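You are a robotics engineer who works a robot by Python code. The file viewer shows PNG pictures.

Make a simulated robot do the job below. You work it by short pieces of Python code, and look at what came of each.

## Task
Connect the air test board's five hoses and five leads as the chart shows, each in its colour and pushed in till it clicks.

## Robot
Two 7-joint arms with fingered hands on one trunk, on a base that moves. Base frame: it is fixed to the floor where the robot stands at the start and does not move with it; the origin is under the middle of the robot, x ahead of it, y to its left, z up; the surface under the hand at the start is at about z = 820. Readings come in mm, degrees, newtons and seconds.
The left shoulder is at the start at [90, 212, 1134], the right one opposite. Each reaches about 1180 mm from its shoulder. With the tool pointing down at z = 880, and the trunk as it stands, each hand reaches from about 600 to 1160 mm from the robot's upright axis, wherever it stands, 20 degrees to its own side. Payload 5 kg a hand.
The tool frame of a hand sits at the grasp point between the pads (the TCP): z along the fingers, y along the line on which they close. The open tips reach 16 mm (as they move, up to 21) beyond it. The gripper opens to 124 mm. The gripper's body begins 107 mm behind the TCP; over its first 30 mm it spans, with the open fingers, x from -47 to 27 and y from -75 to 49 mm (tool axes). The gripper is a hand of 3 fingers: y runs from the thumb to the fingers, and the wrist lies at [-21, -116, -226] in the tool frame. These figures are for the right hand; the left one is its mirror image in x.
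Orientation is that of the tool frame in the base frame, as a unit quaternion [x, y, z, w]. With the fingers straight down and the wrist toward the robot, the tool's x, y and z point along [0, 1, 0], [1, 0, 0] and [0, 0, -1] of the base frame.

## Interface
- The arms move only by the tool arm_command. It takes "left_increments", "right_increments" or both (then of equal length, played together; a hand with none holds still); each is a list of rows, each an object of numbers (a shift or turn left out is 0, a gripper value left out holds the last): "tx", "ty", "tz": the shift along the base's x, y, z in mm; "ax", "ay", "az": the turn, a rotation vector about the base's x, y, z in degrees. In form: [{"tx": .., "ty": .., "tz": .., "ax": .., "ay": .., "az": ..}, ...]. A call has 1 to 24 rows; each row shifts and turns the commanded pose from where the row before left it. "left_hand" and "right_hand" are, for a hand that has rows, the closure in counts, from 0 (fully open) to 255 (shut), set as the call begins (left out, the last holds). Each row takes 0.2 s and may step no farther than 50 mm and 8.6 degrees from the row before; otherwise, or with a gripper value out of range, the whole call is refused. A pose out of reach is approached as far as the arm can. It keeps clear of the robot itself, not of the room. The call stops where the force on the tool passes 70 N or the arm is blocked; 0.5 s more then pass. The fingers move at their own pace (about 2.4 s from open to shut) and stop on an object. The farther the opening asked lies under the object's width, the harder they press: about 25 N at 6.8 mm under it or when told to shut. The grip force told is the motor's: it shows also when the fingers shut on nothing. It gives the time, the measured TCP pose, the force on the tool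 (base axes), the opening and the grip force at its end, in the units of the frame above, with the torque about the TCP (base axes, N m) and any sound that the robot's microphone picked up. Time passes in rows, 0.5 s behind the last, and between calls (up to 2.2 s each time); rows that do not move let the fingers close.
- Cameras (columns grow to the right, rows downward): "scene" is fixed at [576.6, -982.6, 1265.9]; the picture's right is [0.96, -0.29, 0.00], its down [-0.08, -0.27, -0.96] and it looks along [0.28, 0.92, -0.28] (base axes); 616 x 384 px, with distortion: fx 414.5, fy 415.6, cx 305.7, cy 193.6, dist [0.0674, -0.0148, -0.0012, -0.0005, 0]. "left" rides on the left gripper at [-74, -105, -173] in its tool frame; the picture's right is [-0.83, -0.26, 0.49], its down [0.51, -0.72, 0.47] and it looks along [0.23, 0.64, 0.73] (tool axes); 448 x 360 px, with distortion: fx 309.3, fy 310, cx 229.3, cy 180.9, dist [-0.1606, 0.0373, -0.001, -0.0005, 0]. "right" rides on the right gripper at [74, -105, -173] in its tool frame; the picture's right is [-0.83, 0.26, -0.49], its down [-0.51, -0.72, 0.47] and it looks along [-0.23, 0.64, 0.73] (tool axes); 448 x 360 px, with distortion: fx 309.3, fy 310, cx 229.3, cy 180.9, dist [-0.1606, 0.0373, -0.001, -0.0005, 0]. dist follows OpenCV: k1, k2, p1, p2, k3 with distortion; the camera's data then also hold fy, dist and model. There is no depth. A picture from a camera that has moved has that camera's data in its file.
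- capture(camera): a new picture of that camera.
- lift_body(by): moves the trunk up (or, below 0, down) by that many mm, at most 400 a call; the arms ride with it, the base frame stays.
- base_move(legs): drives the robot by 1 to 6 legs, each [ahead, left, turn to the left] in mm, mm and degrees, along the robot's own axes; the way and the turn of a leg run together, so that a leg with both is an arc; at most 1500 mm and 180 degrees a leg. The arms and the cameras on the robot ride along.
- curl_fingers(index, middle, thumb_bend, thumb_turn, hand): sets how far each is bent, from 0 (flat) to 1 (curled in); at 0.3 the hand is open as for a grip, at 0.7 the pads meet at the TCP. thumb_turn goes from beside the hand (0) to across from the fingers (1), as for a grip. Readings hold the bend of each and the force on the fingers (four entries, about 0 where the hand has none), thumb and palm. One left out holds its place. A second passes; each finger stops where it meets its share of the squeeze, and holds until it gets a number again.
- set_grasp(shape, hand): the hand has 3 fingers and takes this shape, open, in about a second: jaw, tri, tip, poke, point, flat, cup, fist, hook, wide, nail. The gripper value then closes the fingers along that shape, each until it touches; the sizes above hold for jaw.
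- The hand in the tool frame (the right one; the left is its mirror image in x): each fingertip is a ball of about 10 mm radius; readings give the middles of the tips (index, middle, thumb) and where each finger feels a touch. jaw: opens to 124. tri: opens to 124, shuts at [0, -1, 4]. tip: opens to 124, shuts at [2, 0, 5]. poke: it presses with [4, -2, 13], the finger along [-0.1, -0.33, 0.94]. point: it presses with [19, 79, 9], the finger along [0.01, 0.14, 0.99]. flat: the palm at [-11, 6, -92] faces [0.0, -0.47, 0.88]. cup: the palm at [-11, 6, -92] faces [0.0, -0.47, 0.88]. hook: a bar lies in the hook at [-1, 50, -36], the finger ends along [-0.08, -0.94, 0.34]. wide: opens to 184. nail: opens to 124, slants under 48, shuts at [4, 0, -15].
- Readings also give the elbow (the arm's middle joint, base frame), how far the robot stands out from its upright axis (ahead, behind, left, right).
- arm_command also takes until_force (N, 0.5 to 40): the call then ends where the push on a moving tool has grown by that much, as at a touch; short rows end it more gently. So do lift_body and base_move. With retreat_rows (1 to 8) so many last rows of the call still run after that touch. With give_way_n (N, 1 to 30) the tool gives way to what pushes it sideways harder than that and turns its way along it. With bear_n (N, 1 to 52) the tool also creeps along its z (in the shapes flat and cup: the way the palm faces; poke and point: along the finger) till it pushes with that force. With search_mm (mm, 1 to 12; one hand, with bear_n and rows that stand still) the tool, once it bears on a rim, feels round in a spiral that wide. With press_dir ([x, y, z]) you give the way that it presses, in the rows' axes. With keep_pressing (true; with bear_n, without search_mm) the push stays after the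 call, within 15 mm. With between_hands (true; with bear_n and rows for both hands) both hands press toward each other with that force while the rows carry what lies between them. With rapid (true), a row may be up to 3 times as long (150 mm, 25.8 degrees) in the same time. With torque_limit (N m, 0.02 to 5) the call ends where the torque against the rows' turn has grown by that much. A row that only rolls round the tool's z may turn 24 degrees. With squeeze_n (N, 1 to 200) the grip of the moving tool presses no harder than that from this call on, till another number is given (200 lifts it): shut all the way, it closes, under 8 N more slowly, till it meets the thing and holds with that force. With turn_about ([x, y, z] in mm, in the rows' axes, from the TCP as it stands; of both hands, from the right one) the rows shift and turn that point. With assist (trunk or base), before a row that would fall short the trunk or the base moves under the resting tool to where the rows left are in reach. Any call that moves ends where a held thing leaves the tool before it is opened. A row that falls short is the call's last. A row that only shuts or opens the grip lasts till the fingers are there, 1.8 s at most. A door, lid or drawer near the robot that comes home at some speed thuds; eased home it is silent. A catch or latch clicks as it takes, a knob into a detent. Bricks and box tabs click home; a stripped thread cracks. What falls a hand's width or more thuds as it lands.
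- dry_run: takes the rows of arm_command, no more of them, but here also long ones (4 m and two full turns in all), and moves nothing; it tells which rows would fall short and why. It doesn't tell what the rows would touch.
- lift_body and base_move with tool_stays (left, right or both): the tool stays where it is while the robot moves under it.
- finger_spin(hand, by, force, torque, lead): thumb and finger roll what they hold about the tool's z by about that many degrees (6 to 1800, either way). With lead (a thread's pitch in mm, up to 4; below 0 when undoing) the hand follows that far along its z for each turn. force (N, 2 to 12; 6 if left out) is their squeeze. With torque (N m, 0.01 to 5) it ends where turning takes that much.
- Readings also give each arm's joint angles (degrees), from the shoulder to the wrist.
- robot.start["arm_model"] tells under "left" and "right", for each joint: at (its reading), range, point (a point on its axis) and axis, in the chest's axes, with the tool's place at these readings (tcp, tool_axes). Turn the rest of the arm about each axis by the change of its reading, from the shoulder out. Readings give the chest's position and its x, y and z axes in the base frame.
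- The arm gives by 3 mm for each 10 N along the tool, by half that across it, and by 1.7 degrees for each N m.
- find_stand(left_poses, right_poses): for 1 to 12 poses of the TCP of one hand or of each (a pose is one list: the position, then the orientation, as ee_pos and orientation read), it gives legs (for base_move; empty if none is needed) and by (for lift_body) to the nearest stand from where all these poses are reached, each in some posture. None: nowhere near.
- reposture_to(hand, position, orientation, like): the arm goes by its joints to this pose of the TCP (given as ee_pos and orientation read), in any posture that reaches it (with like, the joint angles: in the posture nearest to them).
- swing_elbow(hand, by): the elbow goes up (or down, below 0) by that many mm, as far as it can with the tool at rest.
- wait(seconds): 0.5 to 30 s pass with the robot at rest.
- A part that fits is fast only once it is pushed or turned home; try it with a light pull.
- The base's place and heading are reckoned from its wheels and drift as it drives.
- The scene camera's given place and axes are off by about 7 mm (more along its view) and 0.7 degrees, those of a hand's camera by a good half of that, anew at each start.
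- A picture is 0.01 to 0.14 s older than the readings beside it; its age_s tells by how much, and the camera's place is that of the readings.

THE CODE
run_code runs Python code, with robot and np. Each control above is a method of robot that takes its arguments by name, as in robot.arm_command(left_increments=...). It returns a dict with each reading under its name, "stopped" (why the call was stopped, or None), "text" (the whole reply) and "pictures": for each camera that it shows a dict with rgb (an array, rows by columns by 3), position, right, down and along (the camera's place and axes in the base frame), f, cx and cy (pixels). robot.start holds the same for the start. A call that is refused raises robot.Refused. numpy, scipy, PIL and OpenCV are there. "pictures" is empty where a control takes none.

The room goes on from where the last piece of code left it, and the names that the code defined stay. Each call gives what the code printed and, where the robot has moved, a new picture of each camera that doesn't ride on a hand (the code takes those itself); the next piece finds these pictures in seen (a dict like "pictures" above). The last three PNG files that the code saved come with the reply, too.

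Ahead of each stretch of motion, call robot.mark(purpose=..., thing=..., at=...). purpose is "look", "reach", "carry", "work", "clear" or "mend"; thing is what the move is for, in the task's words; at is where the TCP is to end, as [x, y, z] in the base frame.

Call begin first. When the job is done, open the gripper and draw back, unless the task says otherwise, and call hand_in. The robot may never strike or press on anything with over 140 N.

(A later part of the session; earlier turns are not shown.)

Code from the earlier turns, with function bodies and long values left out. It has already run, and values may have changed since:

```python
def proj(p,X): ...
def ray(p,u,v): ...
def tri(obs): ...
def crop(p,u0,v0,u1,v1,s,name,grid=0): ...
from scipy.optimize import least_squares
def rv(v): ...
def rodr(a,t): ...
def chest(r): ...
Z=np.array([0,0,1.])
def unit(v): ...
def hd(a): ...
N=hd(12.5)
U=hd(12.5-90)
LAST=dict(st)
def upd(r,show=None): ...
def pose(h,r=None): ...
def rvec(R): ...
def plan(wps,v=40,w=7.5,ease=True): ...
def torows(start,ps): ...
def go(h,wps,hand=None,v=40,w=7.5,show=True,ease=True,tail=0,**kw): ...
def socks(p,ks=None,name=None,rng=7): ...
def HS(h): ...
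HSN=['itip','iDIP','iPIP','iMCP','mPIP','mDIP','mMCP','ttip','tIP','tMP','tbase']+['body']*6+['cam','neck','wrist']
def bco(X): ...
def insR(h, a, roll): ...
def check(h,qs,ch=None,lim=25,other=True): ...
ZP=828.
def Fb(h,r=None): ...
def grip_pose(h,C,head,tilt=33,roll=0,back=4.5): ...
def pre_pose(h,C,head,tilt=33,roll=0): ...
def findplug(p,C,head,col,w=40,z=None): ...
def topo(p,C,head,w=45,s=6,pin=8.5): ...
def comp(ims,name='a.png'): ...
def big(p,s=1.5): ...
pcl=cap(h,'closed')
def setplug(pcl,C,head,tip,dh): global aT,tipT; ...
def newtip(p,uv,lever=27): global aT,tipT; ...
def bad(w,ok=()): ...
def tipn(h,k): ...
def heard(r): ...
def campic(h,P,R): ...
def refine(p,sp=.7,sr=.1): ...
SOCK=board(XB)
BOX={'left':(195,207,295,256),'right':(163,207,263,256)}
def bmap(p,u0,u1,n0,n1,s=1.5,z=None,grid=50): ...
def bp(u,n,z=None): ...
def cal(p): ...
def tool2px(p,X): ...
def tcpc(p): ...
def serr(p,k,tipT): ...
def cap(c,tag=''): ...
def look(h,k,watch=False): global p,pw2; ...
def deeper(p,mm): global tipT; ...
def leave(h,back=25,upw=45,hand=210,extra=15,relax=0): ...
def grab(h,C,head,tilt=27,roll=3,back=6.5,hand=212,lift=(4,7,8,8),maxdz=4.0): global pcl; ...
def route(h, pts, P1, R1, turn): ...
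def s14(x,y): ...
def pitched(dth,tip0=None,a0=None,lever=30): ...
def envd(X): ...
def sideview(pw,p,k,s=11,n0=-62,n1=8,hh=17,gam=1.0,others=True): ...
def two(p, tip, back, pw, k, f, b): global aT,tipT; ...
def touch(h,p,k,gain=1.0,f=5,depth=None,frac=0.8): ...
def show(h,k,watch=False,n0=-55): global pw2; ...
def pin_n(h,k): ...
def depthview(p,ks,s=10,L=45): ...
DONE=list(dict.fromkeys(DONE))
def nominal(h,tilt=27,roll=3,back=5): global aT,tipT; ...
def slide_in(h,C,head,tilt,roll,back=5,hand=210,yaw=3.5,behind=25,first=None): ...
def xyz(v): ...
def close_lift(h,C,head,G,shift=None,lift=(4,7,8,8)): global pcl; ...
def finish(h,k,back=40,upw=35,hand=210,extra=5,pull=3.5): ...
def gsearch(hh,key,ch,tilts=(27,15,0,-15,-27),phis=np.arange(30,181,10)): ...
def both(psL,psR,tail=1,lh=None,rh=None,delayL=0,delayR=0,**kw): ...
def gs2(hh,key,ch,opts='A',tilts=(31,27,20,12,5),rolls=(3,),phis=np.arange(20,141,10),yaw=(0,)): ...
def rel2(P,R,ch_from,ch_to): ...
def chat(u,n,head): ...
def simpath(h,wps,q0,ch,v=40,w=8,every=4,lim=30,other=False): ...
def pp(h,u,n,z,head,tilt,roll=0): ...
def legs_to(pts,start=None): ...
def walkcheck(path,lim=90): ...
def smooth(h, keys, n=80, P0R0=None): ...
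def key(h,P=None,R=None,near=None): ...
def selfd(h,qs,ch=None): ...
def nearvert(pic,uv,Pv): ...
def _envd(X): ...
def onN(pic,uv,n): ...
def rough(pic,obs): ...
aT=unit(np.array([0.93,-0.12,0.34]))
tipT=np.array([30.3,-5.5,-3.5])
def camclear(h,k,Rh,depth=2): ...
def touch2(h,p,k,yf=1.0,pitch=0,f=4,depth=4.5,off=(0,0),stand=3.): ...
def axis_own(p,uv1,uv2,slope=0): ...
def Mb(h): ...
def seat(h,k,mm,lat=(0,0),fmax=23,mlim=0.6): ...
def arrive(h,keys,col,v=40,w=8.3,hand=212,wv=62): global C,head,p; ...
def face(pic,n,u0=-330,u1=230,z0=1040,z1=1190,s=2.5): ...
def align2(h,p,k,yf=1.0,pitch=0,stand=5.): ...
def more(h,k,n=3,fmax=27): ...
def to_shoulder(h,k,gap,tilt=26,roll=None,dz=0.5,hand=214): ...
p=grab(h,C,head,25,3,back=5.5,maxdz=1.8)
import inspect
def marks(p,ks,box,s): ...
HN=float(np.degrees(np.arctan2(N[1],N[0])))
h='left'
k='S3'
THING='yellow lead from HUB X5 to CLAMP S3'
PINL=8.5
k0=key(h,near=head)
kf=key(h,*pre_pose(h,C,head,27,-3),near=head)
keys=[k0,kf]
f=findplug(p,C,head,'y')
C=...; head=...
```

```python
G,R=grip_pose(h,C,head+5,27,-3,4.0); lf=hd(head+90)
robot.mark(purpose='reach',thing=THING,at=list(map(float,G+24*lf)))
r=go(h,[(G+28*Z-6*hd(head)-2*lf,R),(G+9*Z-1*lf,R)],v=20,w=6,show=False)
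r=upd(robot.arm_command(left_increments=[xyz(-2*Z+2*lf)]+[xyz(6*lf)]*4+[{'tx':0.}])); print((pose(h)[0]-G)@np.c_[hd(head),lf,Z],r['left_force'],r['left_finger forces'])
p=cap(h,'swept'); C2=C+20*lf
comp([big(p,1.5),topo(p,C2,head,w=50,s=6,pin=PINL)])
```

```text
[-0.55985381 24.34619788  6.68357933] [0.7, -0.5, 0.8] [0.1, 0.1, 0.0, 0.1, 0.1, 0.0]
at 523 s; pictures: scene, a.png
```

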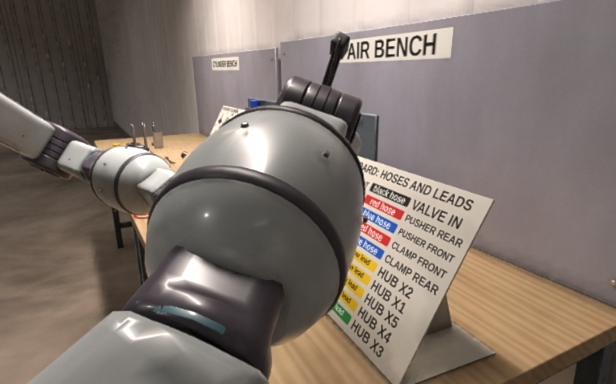

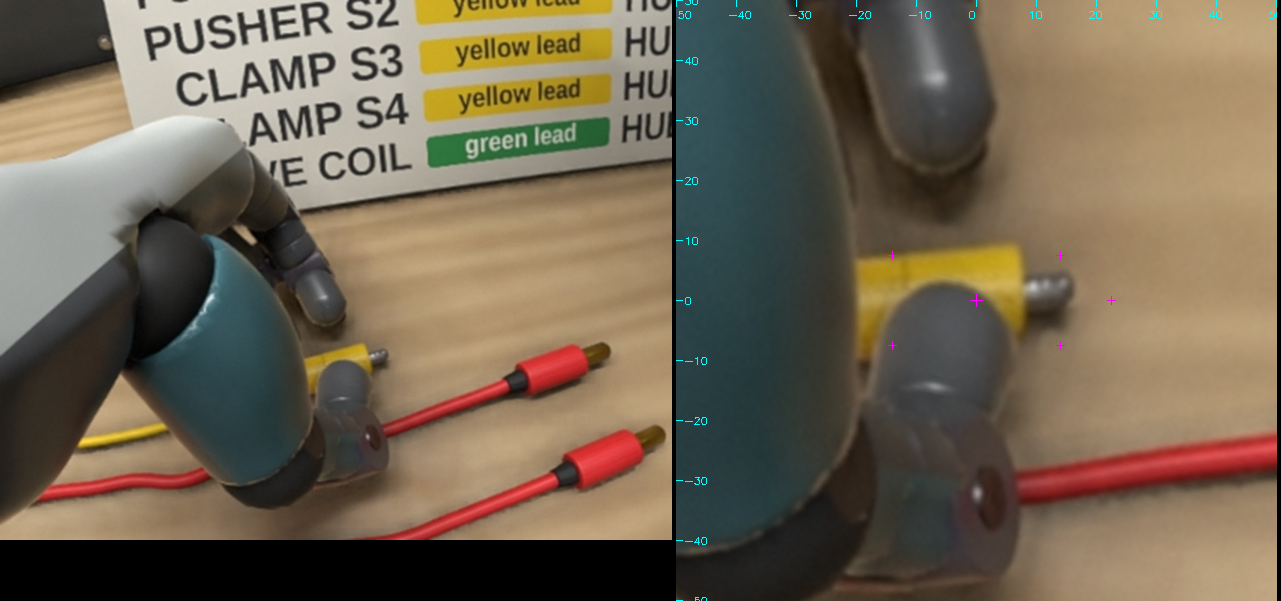

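```python
C=C2-6.5*hd(head)+0.7*lf; head=head+4
G,R=grip_pose(h,C+2.0*lf,head+2,27,-3,4.0)
r=go(h,[(G+3*Z,R)],v=6,w=3,show=False)
r=upd(robot.arm_command(left_increments=[{'tx':0.}]*3,bear_n=5,press_dir=[0,0,-1])); print('down',((pose(h)[0]-G)@np.c_[hd(head),lf,Z]).round(1),r['left_force'],r['left_finger forces'])
if pose(h)[0][2]-G[2]<1.8: p=close_lift(h,C,head,G)
else: p=cap(h,'down'); comp([big(p,1.5),topo(p,C,head,w=50,s=6,pin=PINL)])
```

```text
down [-1.   0.7 -0.3] [0.2, 0.4, 3.5] [1.7, 0.1, 0.1, 0.0, 0.0, 0.1]
closed: dz -0.8 open 7.5 grip 11.8
lifted: open 5.9 grip 11.5 None
at 529 s; pictures: scene, a.png
```

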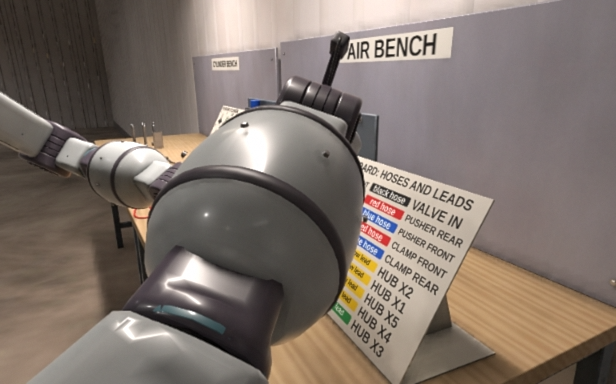

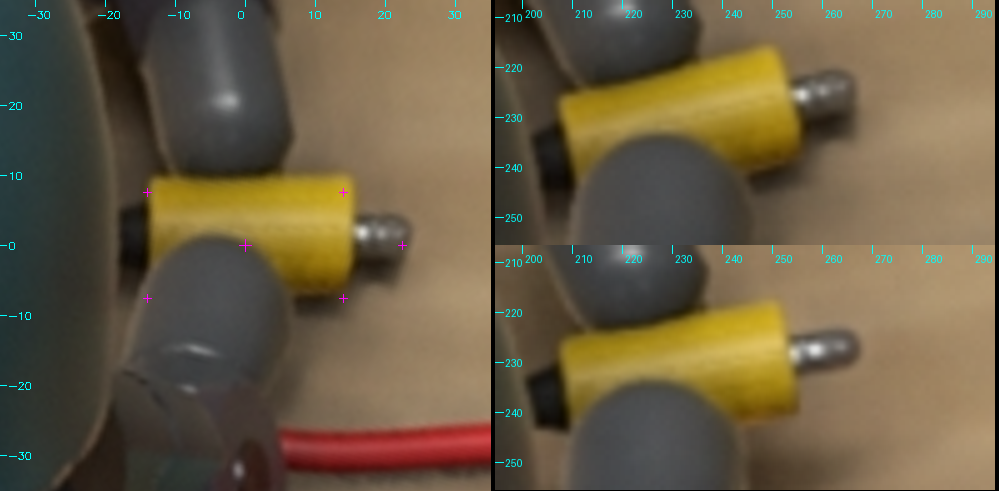

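```python
r=upd(robot.wait(seconds=0.5)); print(r['left_opening'],r['left_grip_force'],r['left_fingertips'],r['left_finger forces'],r['left_force'])
p=cap(h,'lifted2'); pr=cap('right','w')
setplug(pcl,C,head,(23.5,1.8),0)
comp([crop(p,*BOX[h],6,'tmp.jpg',10),big(pr,1.5)])
```

```text
5.9 11.1 [[-5.8, 12.1, -14.2], [11.4, -3.5, -71.4], [-1.7, -16.3, -15.8]] [10.5, 0.0, 0.0, 0.0, 10.9, 0.0] [-0.1, 0.8, -0.3]
tipT [-27.4  -3.3  -0.3] aT [-0.89  -0.036  0.454] px [[266.1 223.1]]
at 529 s; pictures: scene, a.png
```

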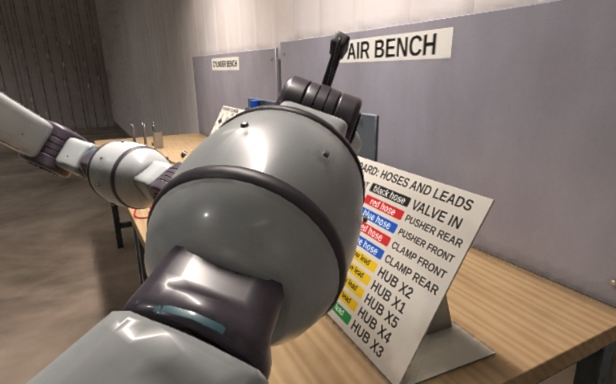

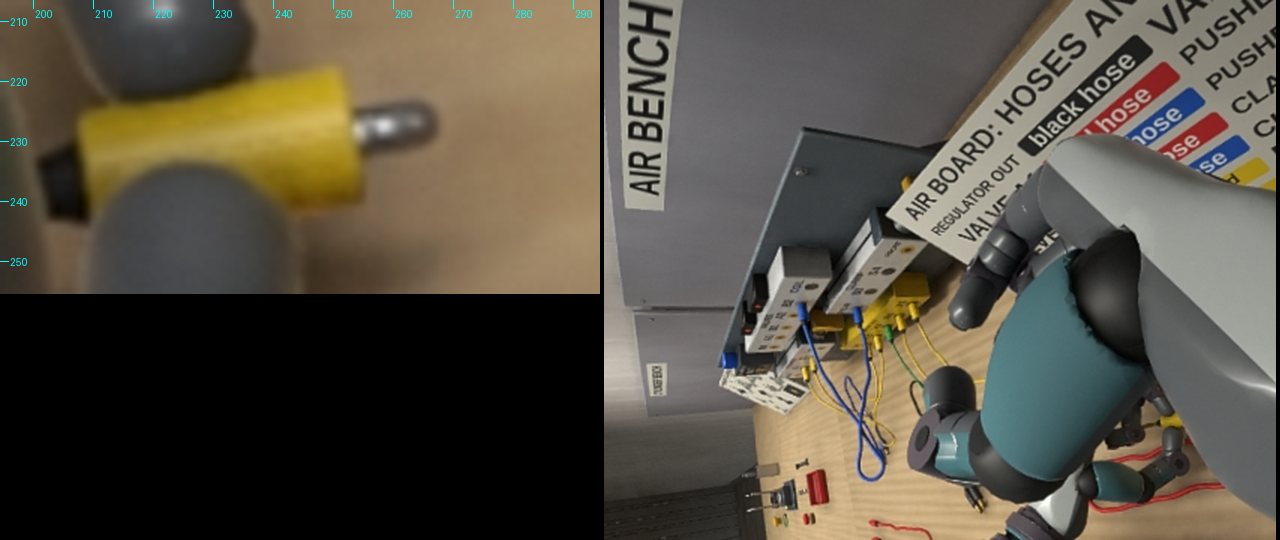

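```python
newtip(p,(267.3,227.0)); deeper(p,1.0); print(tipT.round(1),aT.round(3))
R=insR(h,aT,17); P=SOCK[k]-19*N-R@tipT; kf=key(h,P,R,near=HN); k0=key(h,near=head); print(k0,kf)
keys=[k0,(475,-285,915,head+12,34,0),(370,-215,985,head+50,40,8),(235,-110,1000,kf[3]-10,kf[4]+5,15),(170,-62,kf[2]+3,kf[3],kf[4],kf[5]),kf]
wl=smooth(h,keys); qs=simpath(h,wl,np.array(LAST[h+'_joint angles']),chest(LAST),26,6,lim=25,every=4,other=True)
Pr,Rr=pose('right'); PW=Pr-190*Z-50*N
qr=simpath('right',[(PW,Rr)],np.array(LAST['right_joint angles']),chest(LAST),25,6,lim=50,every=4,other=False)
psL=plan([pose(h)]+wl,26,6); psR=plan([(Pr,Rr),(PW,Rr)],22,6); print(len(psL),len(psR))
print(proj(campic('right',PW,Rr),[SOCK[x] for x in('S3','S4','COIL','CF')]).round())
```

```text
[-26.6  -5.1   1.7] [-0.862 -0.119  0.493]
(np.float64(498.9), np.float64(-297.0), np.float64(854.6), np.float64(-72.4), np.float64(26.9), np.float64(-2.9)) (np.float64(161.2), np.float64(-47.4), np.float64(984.8), np.float64(21.9), np.float64(31.8), np.float64(16.9))
   0 [ 495. -295.  869.] [ 60.  40. -78. 117.  23. -55.  90.] m 27 elb [  -7. -623. 1076.]
   4 [ 447. -268.  945.] [ 55.  43. -69. 125.  10. -65. 108.] m 19 elb [ -22. -657. 1066.]
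   8 [ 382. -223.  982.] [ 53.  40. -63. 124.  -3. -82. 120.] m 20 elb [  -2. -652. 1047.]
   12 [ 306. -166.  996.] [ 55.  34. -61. 115. -10. -99. 125.] m 16 elb [  35. -614. 1039.]
   16 [ 226. -104. 1000.] [  60.   28.  -58.   99.  -12. -108.  126.] m 7 elb [  70. -566. 1051.]
   20 [161. -47. 985.] [  65.   24.  -56.   83.  -11. -107.  125.] m 8 elb [  95. -530. 1071.]
  min m 4 {('cB2', 'iPIP'): (19, 19), ('cB2', 'iMCP'): (18, 20)}
   0 [ 614. -240. 1153.] [ 23.  57. -12. 126.  82. -38.  97.] m 18 elb [1114. -663. 1085.]
   4 [ 615. -266. 1058.] [ 14.  55. -14. 123.  82. -32.  87.] m 21 elb [1109. -709. 1061.]
   8 [ 616. -287.  976.] [  8.  52. -16. 119.  87. -27.  74.] m 25 elb [1097. -742. 1038.]
  min m 18 {}
21 10
[[ 94. 173.]
 [100. 157.]
 [ 45. 168.]
 [106. 138.]]
at 529 s; pictures: none, as the robot has not moved
```

```python
print(robot.dry_run(left_increments=torows(pose(h),psL))['text'][:100])
robot.mark(purpose='carry',thing=THING,at=list(map(float,psL[-1][0])))
r=both(psL,psR,tail=2,delayR=9)
pw2=cap('right','w'); print(list(socks(pw2,['CF','S4','COIL','B1','A1','IN'],rng=4))); refine(pw2,1.5,.15)
look(h,k,True)
```

```text
every row is in reach
left fingertips at the last pose, as now bent (base frame): [[847.0, 219.0, 99
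t 534.0 stop None P [850.9, 214.4, 972.9] F [-0.1, 0.1, 0.2] M [0.02, -0.01, -0.02] open 5.1 grip 11.3
   q [64.9, 24.0, -55.8, 82.8, -10.6, -107.1, 125.0] elb [363.6, 147.9, 1073.8] tips [[-5.2, 10.5, -14.0], [11.0, -3.1, -72.1], [-0.6, -15.9, -15.5]] ff [11.1, 0.1, 0.0, 0.1, 10.7, 0.1]
    ["left joints allow a turn about the tool's z of: [150.0, -110.0]", "right joints allow a turn about the tool's z of: [160.0, -210.0]"]
t 534.0 stop None P [728.7, -279.2, 972.1] F [-0.4, 0.6, 0.2] M [0.01, 0.02, -0.03] open 22.5 grip 0.0
   q [8.4, 51.4, -16.2, 119.0, 86.4, -27.6, 74.2] elb [417.1, -876.1, 1034.2] tips [[4.6, 20.4, -14.3], [-13.5, -3.4, -57.2], [3.9, -21.1, -16.0]] ff [0.0, 0.1, 0.0, 0.0, 0.0, 0.0]
    ["left joints allow a turn about the tool's z of: [150.0, -110.0]", "right joints allow a turn about the tool's z of: [160.0, -210.0]"]
['CF', 'S4', 'COIL']
socks ['COIL', 'S3', 'S4'] [ 0.9  0.6  1.1 -0.  -0.1 -0.2]
err u,n,z [  0.7 -18.9   1.2] axis [-0.  1.  0.] tip px [[267.3 227. ]]
at 534 s; pictures: scene, a.png
```

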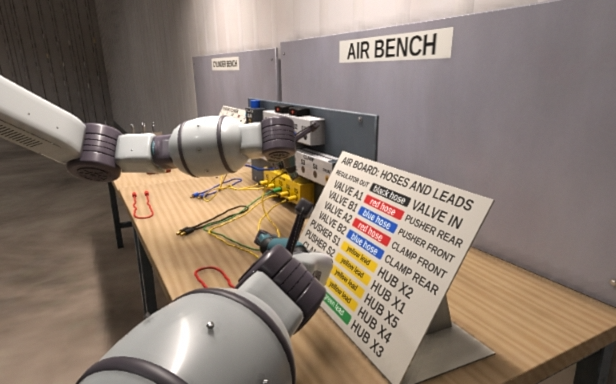

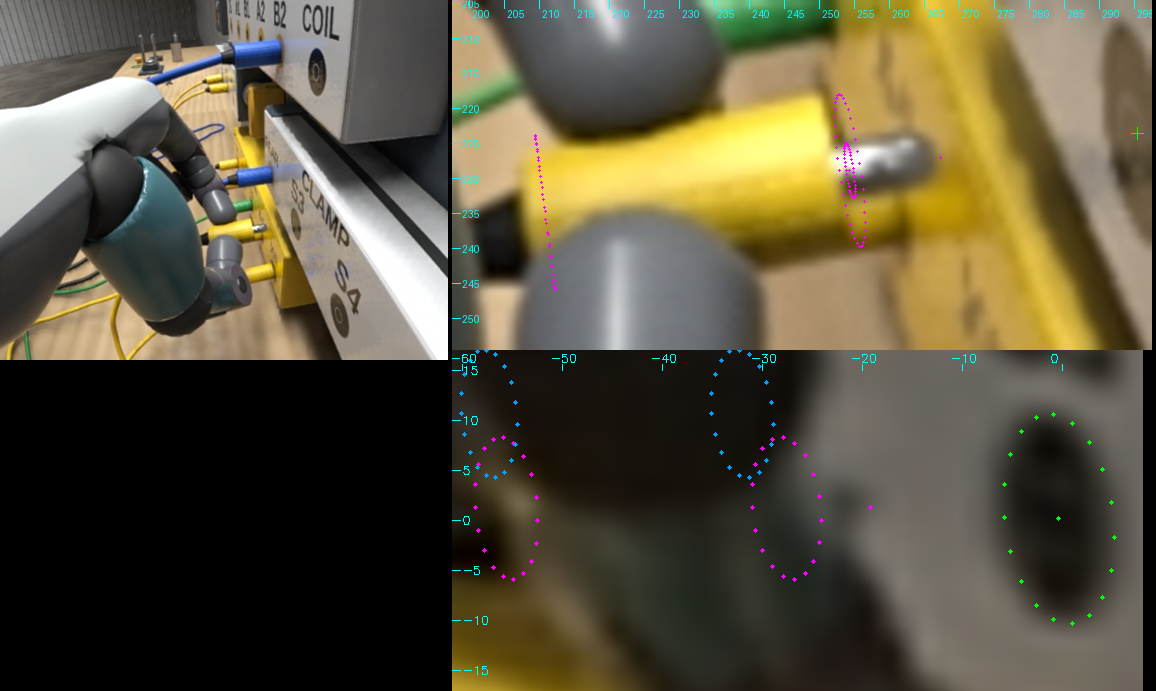

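```python
ps=cap('scene')
u,v=proj(cal(pw2),[SOCK[k]])[0]; u,v=int(u),int(v)
a=np.array(crop(pw2,u-25,v-15,u+30,v+40,10,'tmp.jpg',5)); a=(255*(a/255.)**.7).astype(np.uint8)
P,R=tcpc(p); T=P+R@tipT; print(proj(cal(pw2),[T,T-8.5*R@aT]).round(1), proj(cal(ps),[T,T-8.5*R@aT]).round(1))
u,v=proj(cal(ps),[SOCK[k]])[0]; u,v=int(u),int(v)
comp([a,crop(ps,u-35,v-25,u+15,v+25,11,'tmp.jpg',5)])
```

```text
[[ 93.4 179.9]
 [ 93.6 183.5]] [[297.1 169.4]
 [294.6 169.8]]
at 534 s; pictures: a.png
```

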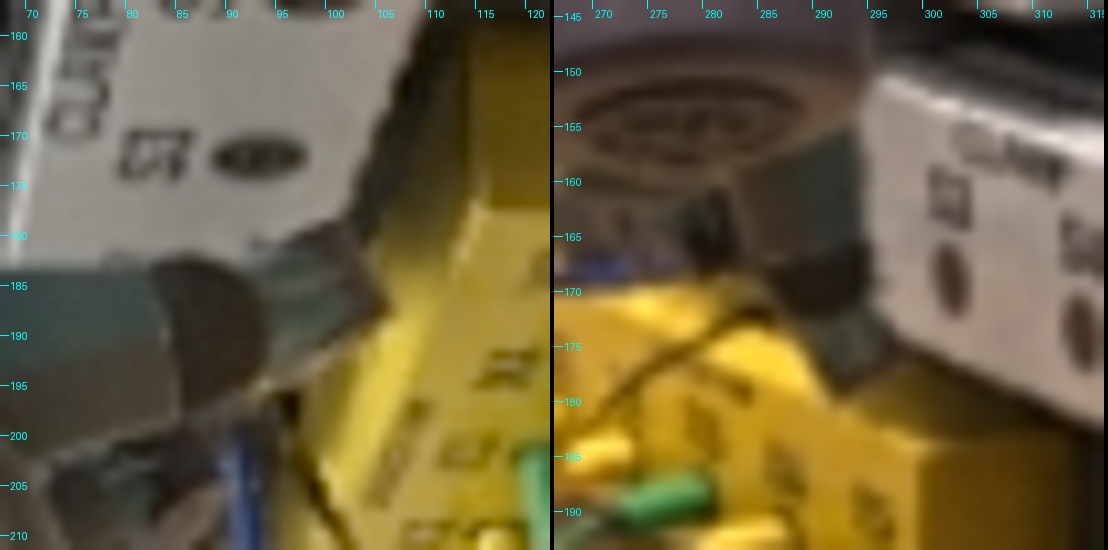

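```python
def fitax(p,tip,boot,others,ay=-0.04):
    global tipT,aT
    P,R=tcpc(p); c1=cal(p)
    T=tri([(c1,*tip)]+others); T=T[0] if isinstance(T,tuple) else T
    d=ray(c1,*tip); T=c1['position']+d*((T-c1['position'])@d); tipT=R.T@(T-P)
    n1=R.T@unit(np.cross(ray(c1,*tip),ray(c1,*boot))); sg=np.sign(aT[0])
    f=lambda t: unit(np.array([sg*np.cos(t),ay,np.sin(t)]))
    t=least_squares(lambda x:[f(x[0])@n1],[0.47]).x[0]; aT=f(t)
    print('tipT',tipT.round(1),'aT',aT.round(3),'axis',((R@aT)@np.c_[U,N,Z]).round(3),'err',serr(p,k,tipT).round(1))
fitax(p,(266.5,226.2),(204,238.3),[(cal(pw2),92.9,180.4)])
```

```text
tipT [-26.6  -4.9   0.7] aT [-0.853 -0.04   0.52 ] axis [-0.085  0.996 -0.004] err [  0.9 -19.5   2.1]
at 534 s; pictures: none, as the robot has not moved
```

```python
r=touch2(h,p,k,0.8,0,f=4,depth=5.5)
p=cap(h,'touch'); pw=cap('right','w'); 
u,v=proj(cal(pw2),[SOCK[k]])[0]; u,v=int(u),int(v)
comp([crop(p,198,200,298,260,7,'tmp.jpg',5),crop(pw,u-25,v-15,u+25,v+30,9,'tmp.jpg',5)])
```

```text
touch stopped in row 10 (l [-2.9  1.4  1.4] [-3.5 -1.2  1.1] grip 22.5 []
at 536 s; pictures: scene, a.png
```

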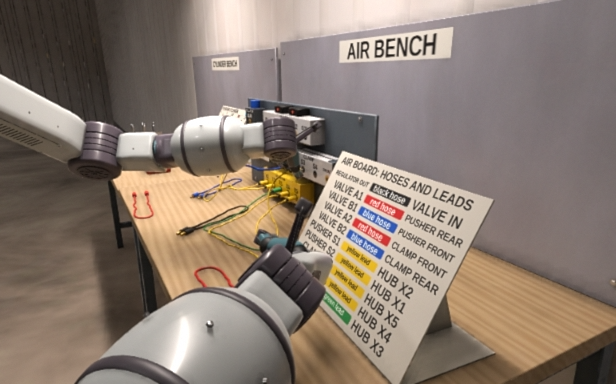

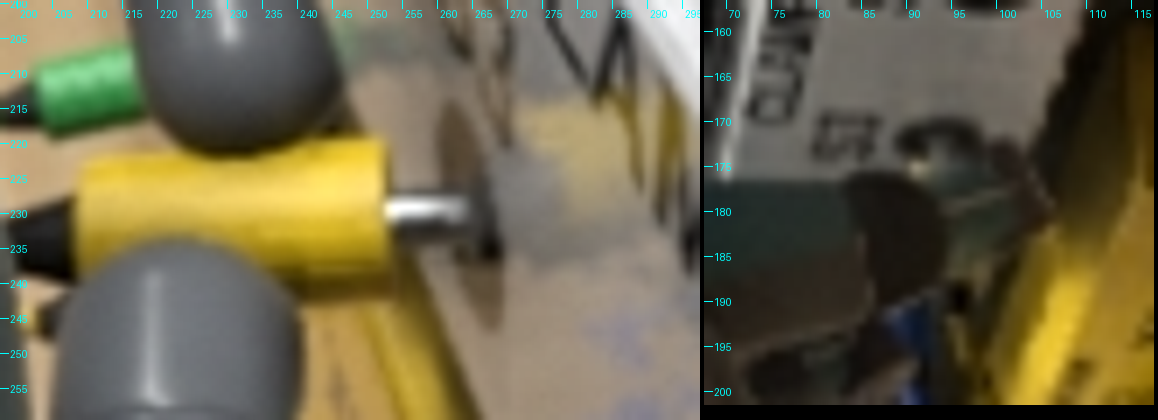

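```python
r=LAST; print(r['left_opening'],r['left_grip_force'],r['left_fingertips'],r['left_finger forces'],Fb(h),Mb(h),r['left_joint angles'],key(h,near=HN))
print([x for x in r['text'].split('\n') if 'touch' in x.lower()][:3])
so=socks(p,['COIL','S4'],rng=4); refine(p); print(p['dd'].round(1), proj(cal(p),[SOCK[k]]).round(1), tool2px(p,tipT))
comp([big(p,2)])
```

```text
3.0 22.5 [[-12.2, 11.2, -13.9], [12.2, -2.7, -70.7], [-0.2, -15.5, -16.4]] [20.3, 0.0, 0.0, 0.0, 16.7, 0.0] [-3.5 -1.2  1.1] [ 0.05 -0.07  0.11] [65.4, 24.0, -55.8, 80.6, -10.5, -101.7, 123.5] (np.float64(156.5), np.float64(-26.6), np.float64(985.1), np.float64(18.6), np.float64(32.4), np.float64(17.0))
['left_touch: [[-11.5, 5.1, -5.7], -, [-5.9, -9.5, -7.0]]']
[ 2.1 -0.4 -0.  -0.  -0.  -0.1] [[265.2 230.5]] [[266.5 226.2]]
at 536 s; pictures: a.png
```

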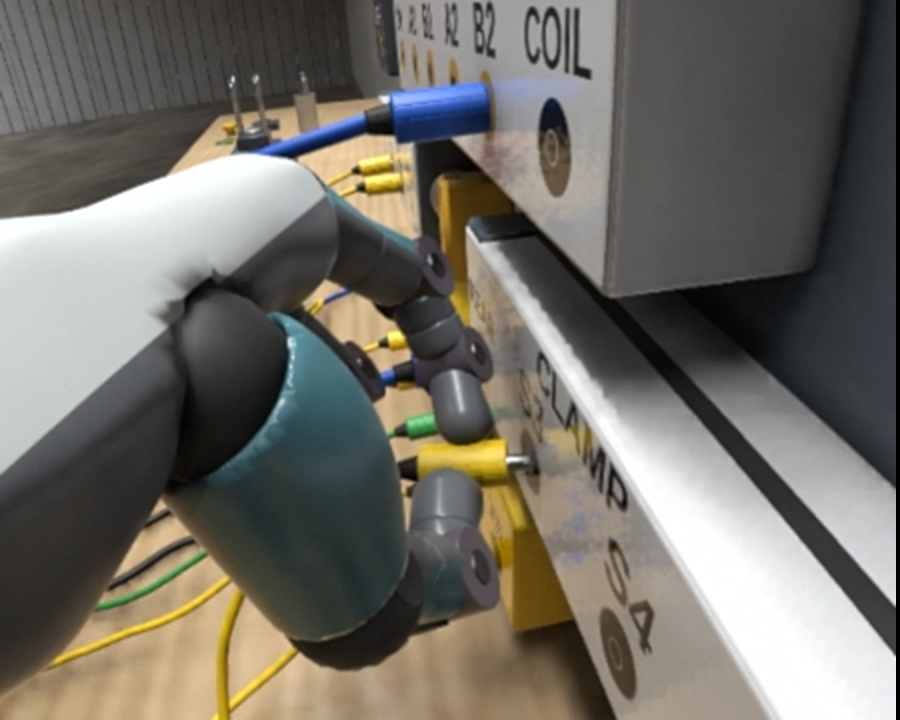

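```python
def swing(h,yaw=0,pitch=0,push=0,m=3,lat=(0,0),f=None):
    P,R=pose(h); T0=P+R@tipT; w=np.radians(rvec(rodr(U,np.radians(pitch))@rodr(Z,np.radians(yaw)))); D=push*N+lat[0]*U+lat[1]*Z
    ps=[(T0+D*t-rv(w*t)@R@tipT,rv(w*t)@R) for t in np.arange(1,m+1)/m]
    kw={'until_force':f} if f else {}
    r=upd(robot.arm_command(**{h+'_increments':torows((P,R),ps)+[{'tx':0.}]},**kw)); print('swing',tipn(h,k),Fb(h),Mb(h),'grip',r[h+'_grip_force'],'open',r[h+'_opening'],heard(r),r['stopped']); return r
pc=cal(p); a_,b_=proj(pc,[SOCK[k],SOCK[k]-30*N]); print('N in picture',np.degrees(np.arctan2(b_[1]-a_[1],a_[0]-b_[0])).round(1))
r=swing(h,yaw=5.5,push=3.5,m=3,lat=(-0.7,0))
print(r['left_fingertips'])
p=cap(h,'touch'); comp([crop(p,198,200,298,260,7,'tmp.jpg',5)])
```

```text
N in picture 10.1
swing [ 0.2  4.  -0.3] [-0.3 -6.3 -1. ] [ 0.05  0.02 -0.05] grip 24.7 open 4.2 [] None
[[-7.0, 10.9, -14.2], [12.2, -2.7, -70.7], [-0.2, -15.5, -16.4]]
at 537 s; pictures: scene, a.png
```

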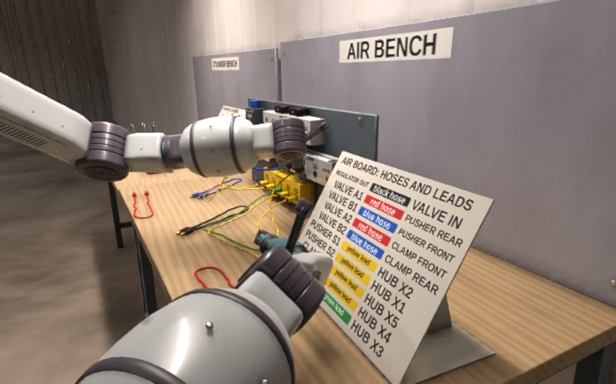

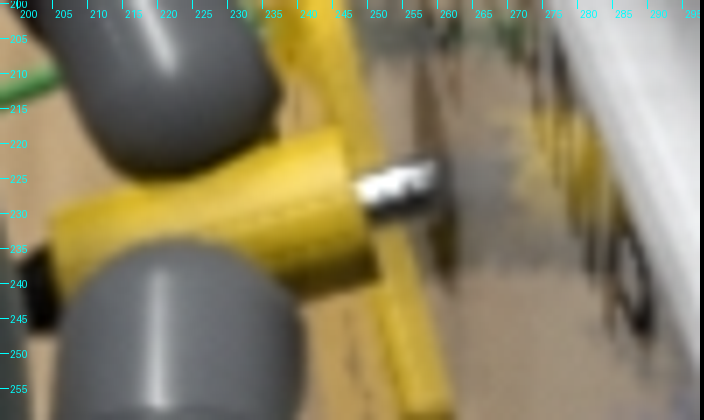

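```python
pw=[cap('right','w') for i in range(4)]; pa=dict(pw[0]); pa['rgb']=np.mean([x['rgb'] for x in pw],0).astype(np.uint8)
u,v=proj(cal(pw2),[SOCK[k]])[0]; print(u,v); u,v=int(u),int(v)
a=np.array(crop(pa,u-18,v-12,u+18,v+24,16,'tmp.jpg',5)); a=(255*(a/255.)**.6).astype(np.uint8)
ps=[cap('scene') for i in range(4)]; pb=dict(ps[0]); pb['rgb']=np.mean([x['rgb'] for x in ps],0).astype(np.uint8)
u,v=proj(cal(pb),[SOCK[k]])[0]; print(u,v); u,v=int(u),int(v)
b=np.array(crop(pb,u-22,v-18,u+14,v+18,16,'tmp.jpg',5)); b=(255*(b/255.)**.7).astype(np.uint8)
comp([a,b]); print([x for x in LAST['text'].split('\n') if 'left_touch' in x])
```

```text
93.51627282721495 172.11829782670515
302.69874613233276 169.00877007480727
['left_touch: [[-4.2, 4.7, -9.3], -, [-1.5, -8.6, -9.5]]']
at 537 s; pictures: a.png
```

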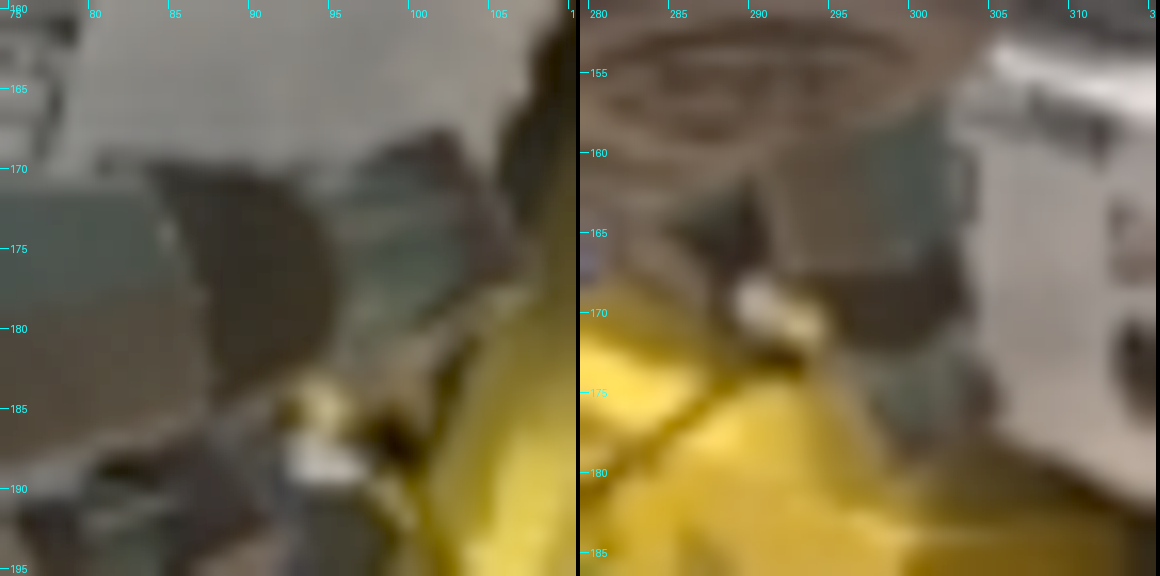

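```python
pa['dd']=pw2['dd']; so=socks(p,['COIL','S4'],rng=4); refine(p); print(list(so),p['dd'].round(1))
def rel(X): return ((X-SOCK[k])@np.c_[U,N,Z]).round(1)
def tr(L):
    T=tri(L); return T[0] if isinstance(T,tuple) else T
for L in ([(cal(p),202,240.5),(cal(pa),98.8,187.5)],[(cal(p),202,240.5),(cal(pb),291.5,172.5)],[(cal(pa),98.8,187.5),(cal(pb),291.5,172.5)]): print(rel(tr(L)))
print(proj(cal(pa),[SOCK[k]-t*N for t in(35,40)]).round(1),proj(cal(pb),[SOCK[k]-t*N for t in(35,40)]).round(1),proj(cal(p),[SOCK[k]-t*N for t in(0,7,35,40)]).round(1))
P,R=pose(h); print('contacts',rel(P+R@np.array([-4.2,4.7,-9.3])),rel(P+R@np.array([-1.5,-8.6,-9.5])))
```

```text
['S4'] [ 2.   0.8 -0.5  0.  -0.   0. ]
[ -1.4 -37.7  -9.7]
[  1.8 -38.3  -5.7]
[-48.9 -13.5 -19.3]
[[ 94.  186.3]
 [ 94.1 188.4]] [[292.3 170.4]
 [290.8 170.6]] [[260.6 224.8]
 [249.7 226.1]
 [205.7 231. ]
 [197.8 231.8]]
contacts [ -6.1 -21.5  -0.9] [  6.5 -21.9  -6. ]
at 537 s; pictures: none, as the robot has not moved
```

```python
def clr(h,P,R,lim=15):
    X,r_=HS(h); r_=r_.copy(); r_[-3]=20; D=envd(P+X@R.T)
    return {kk:(int((d-r_).min()),HSN[np.argmin(d-r_)]) for kk,d in D.items() if (d-r_).min()<lim}
P,R=pose(h); T0=P+R@tipT; R2=rodr(U,np.radians(-4))@R; print(clr(h,P,R),clr(h,T0+8*N+2*Z-R2@tipT,R2))
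r=swing(h,pitch=-4,push=2.0,m=3,lat=(0,1.8))
p=cap(h,'touch'); comp([crop(p,198,200,298,260,7,'tmp.jpg',5)]); print([x for x in LAST['text'].split('\n') if 'left_touch' in x])
```

```text
{'board': (5, 'cam')} {'board': (-12, 'cam')}
swing [0.1 4.4 1.3] [ 0.8 -7.1 -2.2] [-0.    0.02 -0.05] grip 25.2 open 4.2 [] None
['left_touch: [[-4.4, 5.1, -8.0], -, [-2.2, -8.9, -9.3]]']
at 538 s; pictures: scene, a.png
```

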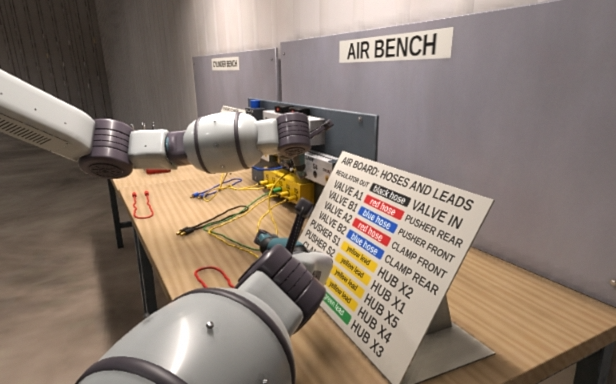

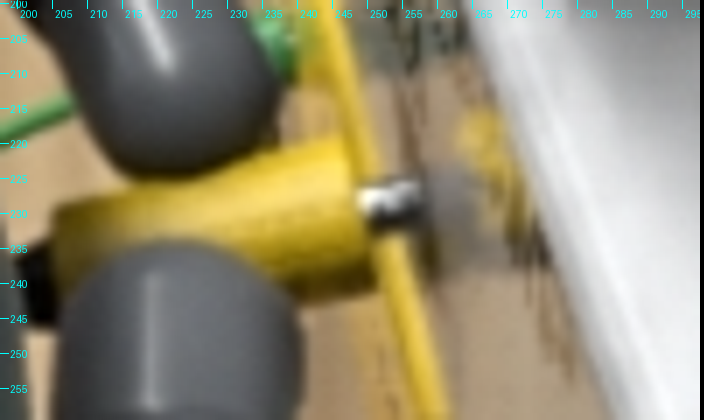

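```python
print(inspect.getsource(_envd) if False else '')
P,R=pose(h); X,r_=HS(h); print('cam',bco(P+X@R.T)[HSN.index('cam')].round(),[ (n_,bco(P+x@R.T)[0].round().tolist()) for n_,x in zip(HSN,X) if n_ in('body','wrist','tMP','tIP','iMCP','iPIP')])
print(bco(cal(p)['position']).round())
pw=cap('right','w'); comp([big(p,1.5),big(pw,1.5)])
```

```text
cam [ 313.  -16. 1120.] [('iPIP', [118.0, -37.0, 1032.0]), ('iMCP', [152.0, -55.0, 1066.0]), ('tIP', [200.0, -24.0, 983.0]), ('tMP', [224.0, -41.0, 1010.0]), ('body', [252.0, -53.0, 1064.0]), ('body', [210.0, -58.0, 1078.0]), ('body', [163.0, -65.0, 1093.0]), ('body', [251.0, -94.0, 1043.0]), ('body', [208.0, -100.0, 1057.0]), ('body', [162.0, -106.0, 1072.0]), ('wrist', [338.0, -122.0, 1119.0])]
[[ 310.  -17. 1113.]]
at 538 s; pictures: a.png
```

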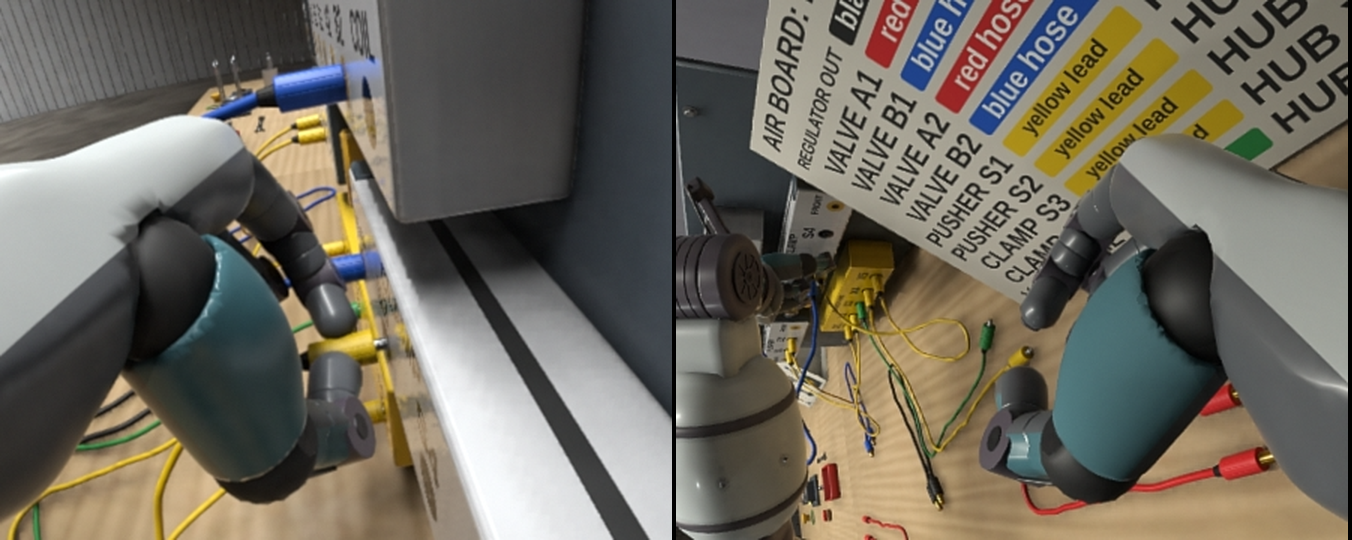

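```python
ok=seat(h,k,3,lat=(0.3,0)); print(ok,LAST['left_opening'],LAST['left_fingertips'])
p=cap(h,'seat'); comp([crop(p,198,200,298,260,7,'tmp.jpg',5)])
```

```text
seat [0.8 7.  1. ] [ 0.5 -9.8 -2.2] [ 0.04  0.02 -0.11] grip 24.7 [] None
seat [-0.3 10.1  0.7] [  0.2 -10.4  -0.4] [ 0.05  0.01 -0.01] grip 24.9 ['heard: snap'] None
True 4.3 [[-7.0, 10.9, -14.2], [12.2, -2.7, -70.7], [-1.0, -14.4, -15.7]]
at 540 s; pictures: scene, a.png
```

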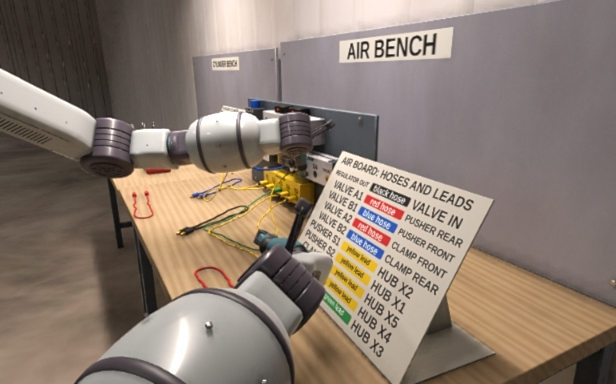

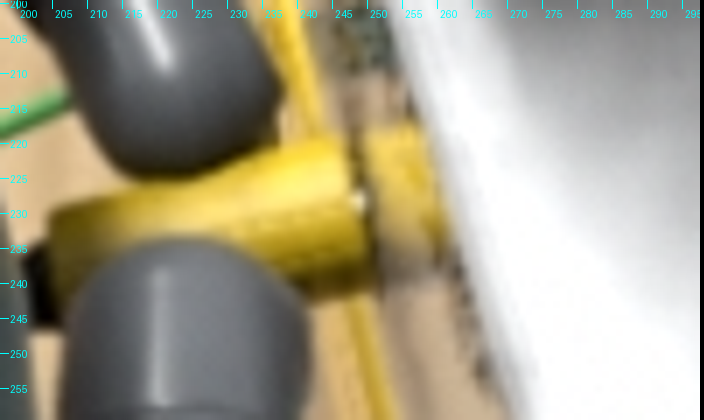

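```python
print(finish(h,k,back=35,upw=30,extra=0)); print(DONE)
pw=cap('right','w'); pw['dd']=pw2['dd']
comp([bmap(pw,100,480,-380,-100,s=2.4),big(cap('left'),1)])
```

```text
pull [0.1 4.3 1.8] [] 25.2
t 543.0 stop None P [836.1, 198.8, 998.2] F [-0.7, 0.6, 0.1] M [0.02, -0.02, -0.01] open 23.4 grip 0.1
   q [65.6, 23.5, -54.7, 85.7, -10.3, -113.2, 120.7] elb [370.8, 147.0, 1077.7] tips [[-5.4, 21.0, -14.7], [13.3, -3.4, -57.5], [-2.8, -21.8, -15.7]] ff [0.0, 0.1, 0.1, 0.0, 0.1, 0.0]
    ["left joints allow a turn about the tool's z of: [320.0, -110.0]"]
True
['X1', 'S2', 'X2', 'S1', 'X3', 'X4', 'X5', 'CR', 'B2', 'S3']
at 543 s; pictures: scene, a.png
```

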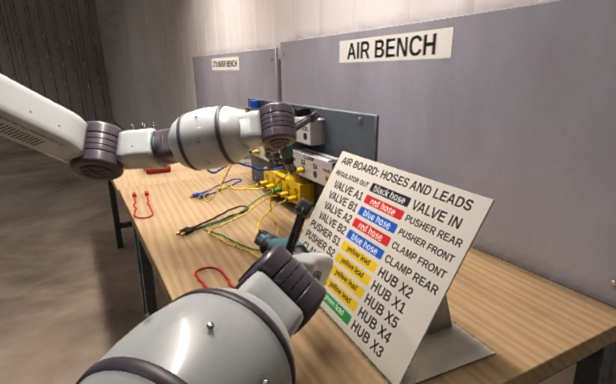

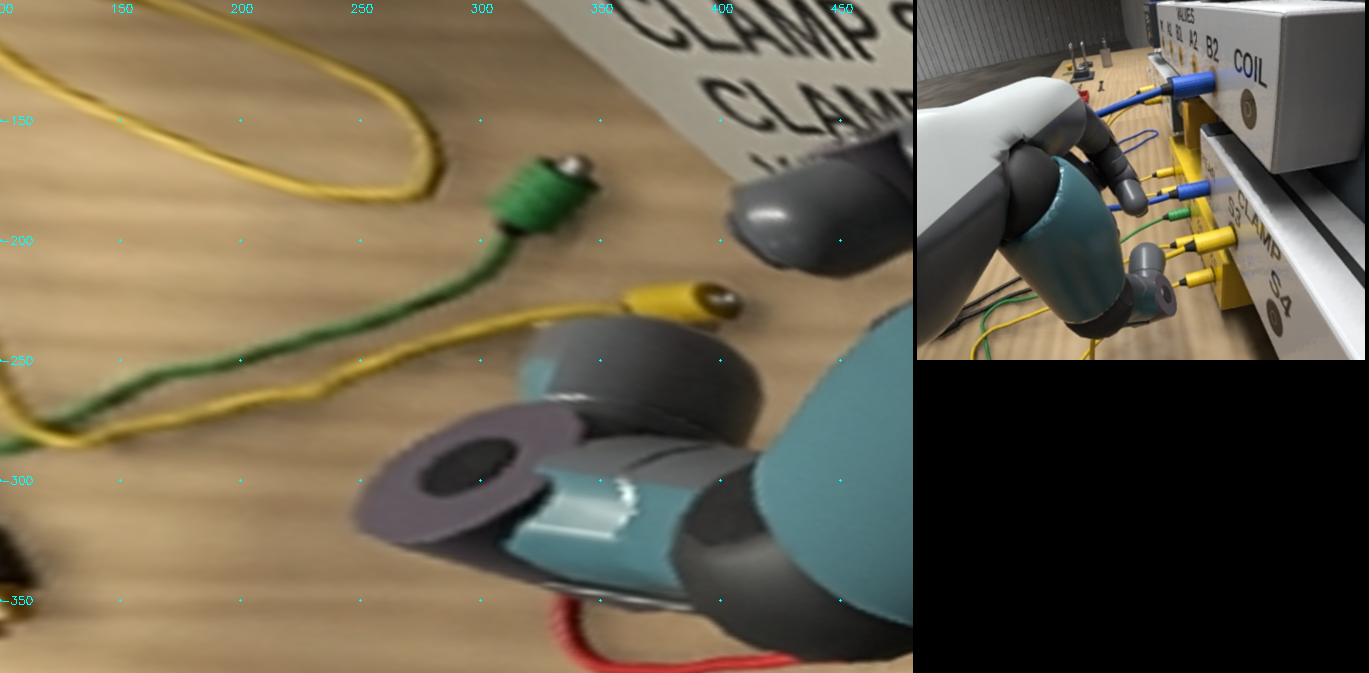

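```python
k='S4'; THING='yellow lead from HUB X4 to CLAMP S4'
C=bp(382,-225,ZP); head=HN-88
k0=key(h,near=HN); kf=key(h,*pre_pose(h,C,head,27,-3),near=head); print(k0,kf)
keys=[k0,(235,-135,1010,-5,27,9),(310,-205,965,-48,27,0),kf]
qs=simpath(h,smooth(h,keys),np.array(LAST[h+'_joint angles']),chest(LAST),40,8.3,lim=25,every=3,other=True)
w=check(h,qs); 
if not {a:b for a,b in bad(w).items() if b[1]>0}: arrive(h,keys,'y')
```

```text
(np.float64(172.5), np.float64(-65.0), np.float64(1011.8), np.float64(22.5), np.float64(28.3), np.float64(17.6)) (np.float64(335.5), np.float64(-226.6), np.float64(886.0), np.float64(-73.3), np.float64(27.0), np.float64(-3.0))
   0 [ 184.  -78. 1012.] [  64.   25.  -54.   91.   -9. -112.  119.] m 3 elb [  86. -539. 1071.]
   3 [ 236. -136. 1010.] [  58.   35.  -52.  109.    2. -101.  112.] m 14 elb [  26. -603. 1060.]
   6 [ 281. -179.  992.] [ 54.  42. -51. 117.  15. -83. 101.] m 27 elb [ -20. -655. 1070.]
   9 [ 317. -211.  954.] [ 53.  48. -54. 116.  31. -63.  83.] m 28 elb [ -51. -682. 1090.]
   12 [ 335. -227.  886.] [ 55.  49. -61. 108.  47. -48.  59.] m 36 elb [ -55. -680. 1098.]
  min m 3 {('cB2', 'iPIP'): (11, 0)}
t 546.2 stop None P [720.8, -8.3, 869.6] F [-0.3, -0.1, 0.0] M [-0.05, 0.01, 0.01] open 21.6 grip 0.1
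   q [54.7, 48.7, -60.5, 108.0, 46.5, -48.5, 58.7] elb [184.5, 253.6, 1096.2] tips [[-5.0, 19.7, -15.6], [13.0, -3.8, -56.0], [-2.8, -20.7, -17.4]] ff [0.1, 0.0, 0.0, 0.0, 0.0, 0.0]
    ["left joints allow a turn about the tool's z of: [30.0, -130.0]"]
(array([731.75773156, -54.80861877, 828.        ]), np.float64(-70.4362386440672), np.float64(31.41061983007738), np.float64(17.155482570326786))
board [[ 384.3 -227.5  828. ]]
at 546 s; pictures: scene, a.png
```

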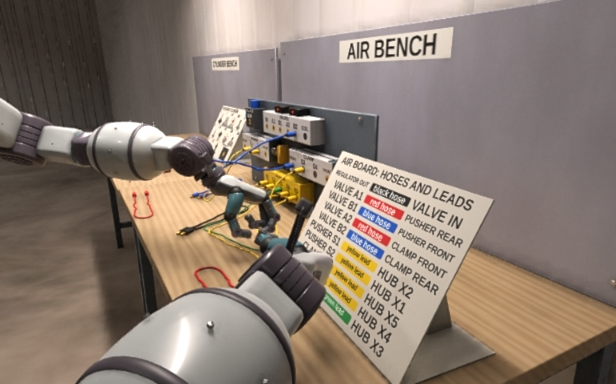

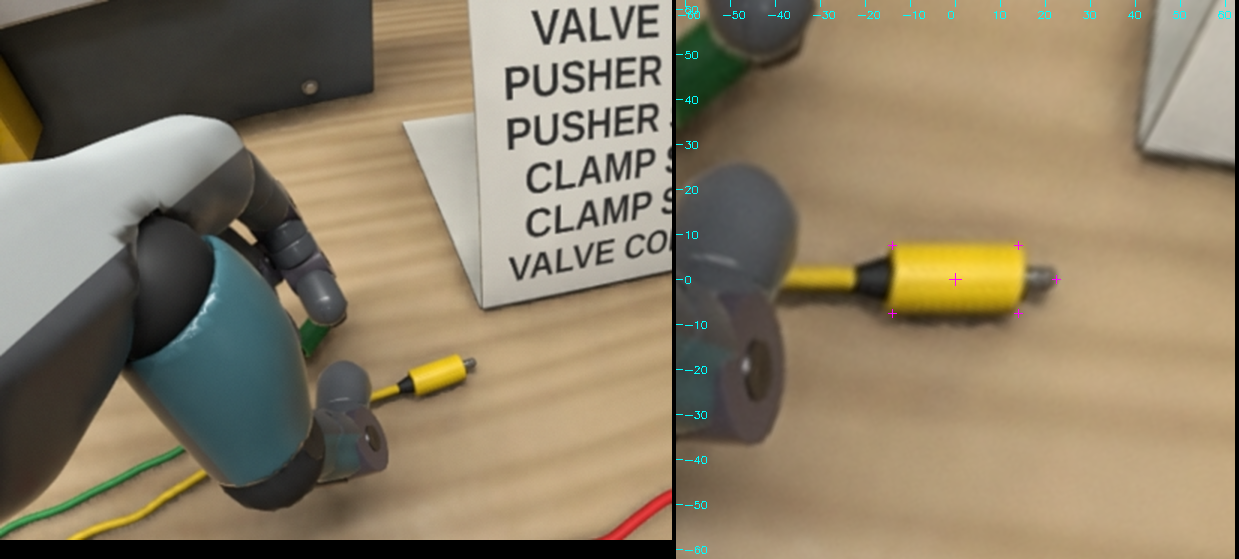

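```python
p=grab(h,C,head,27,-2.5,4.5,maxdz=1.8)
```

```text
down: above aim [ 2.  -0.5  0.1] F [-0.5, -0.1, 0.4] ff [1.0, 0.0, 0.0, 0.1, 0.0, 0.1] q [49.4, 42.2, -59.0, 107.3, 31.7, -50.6, 69.8] None
closed: dz -1.4 open 11.0 grip 12.7
lifted: open 8.0 grip 11.1 None
at 552 s; pictures: scene, a.png
```

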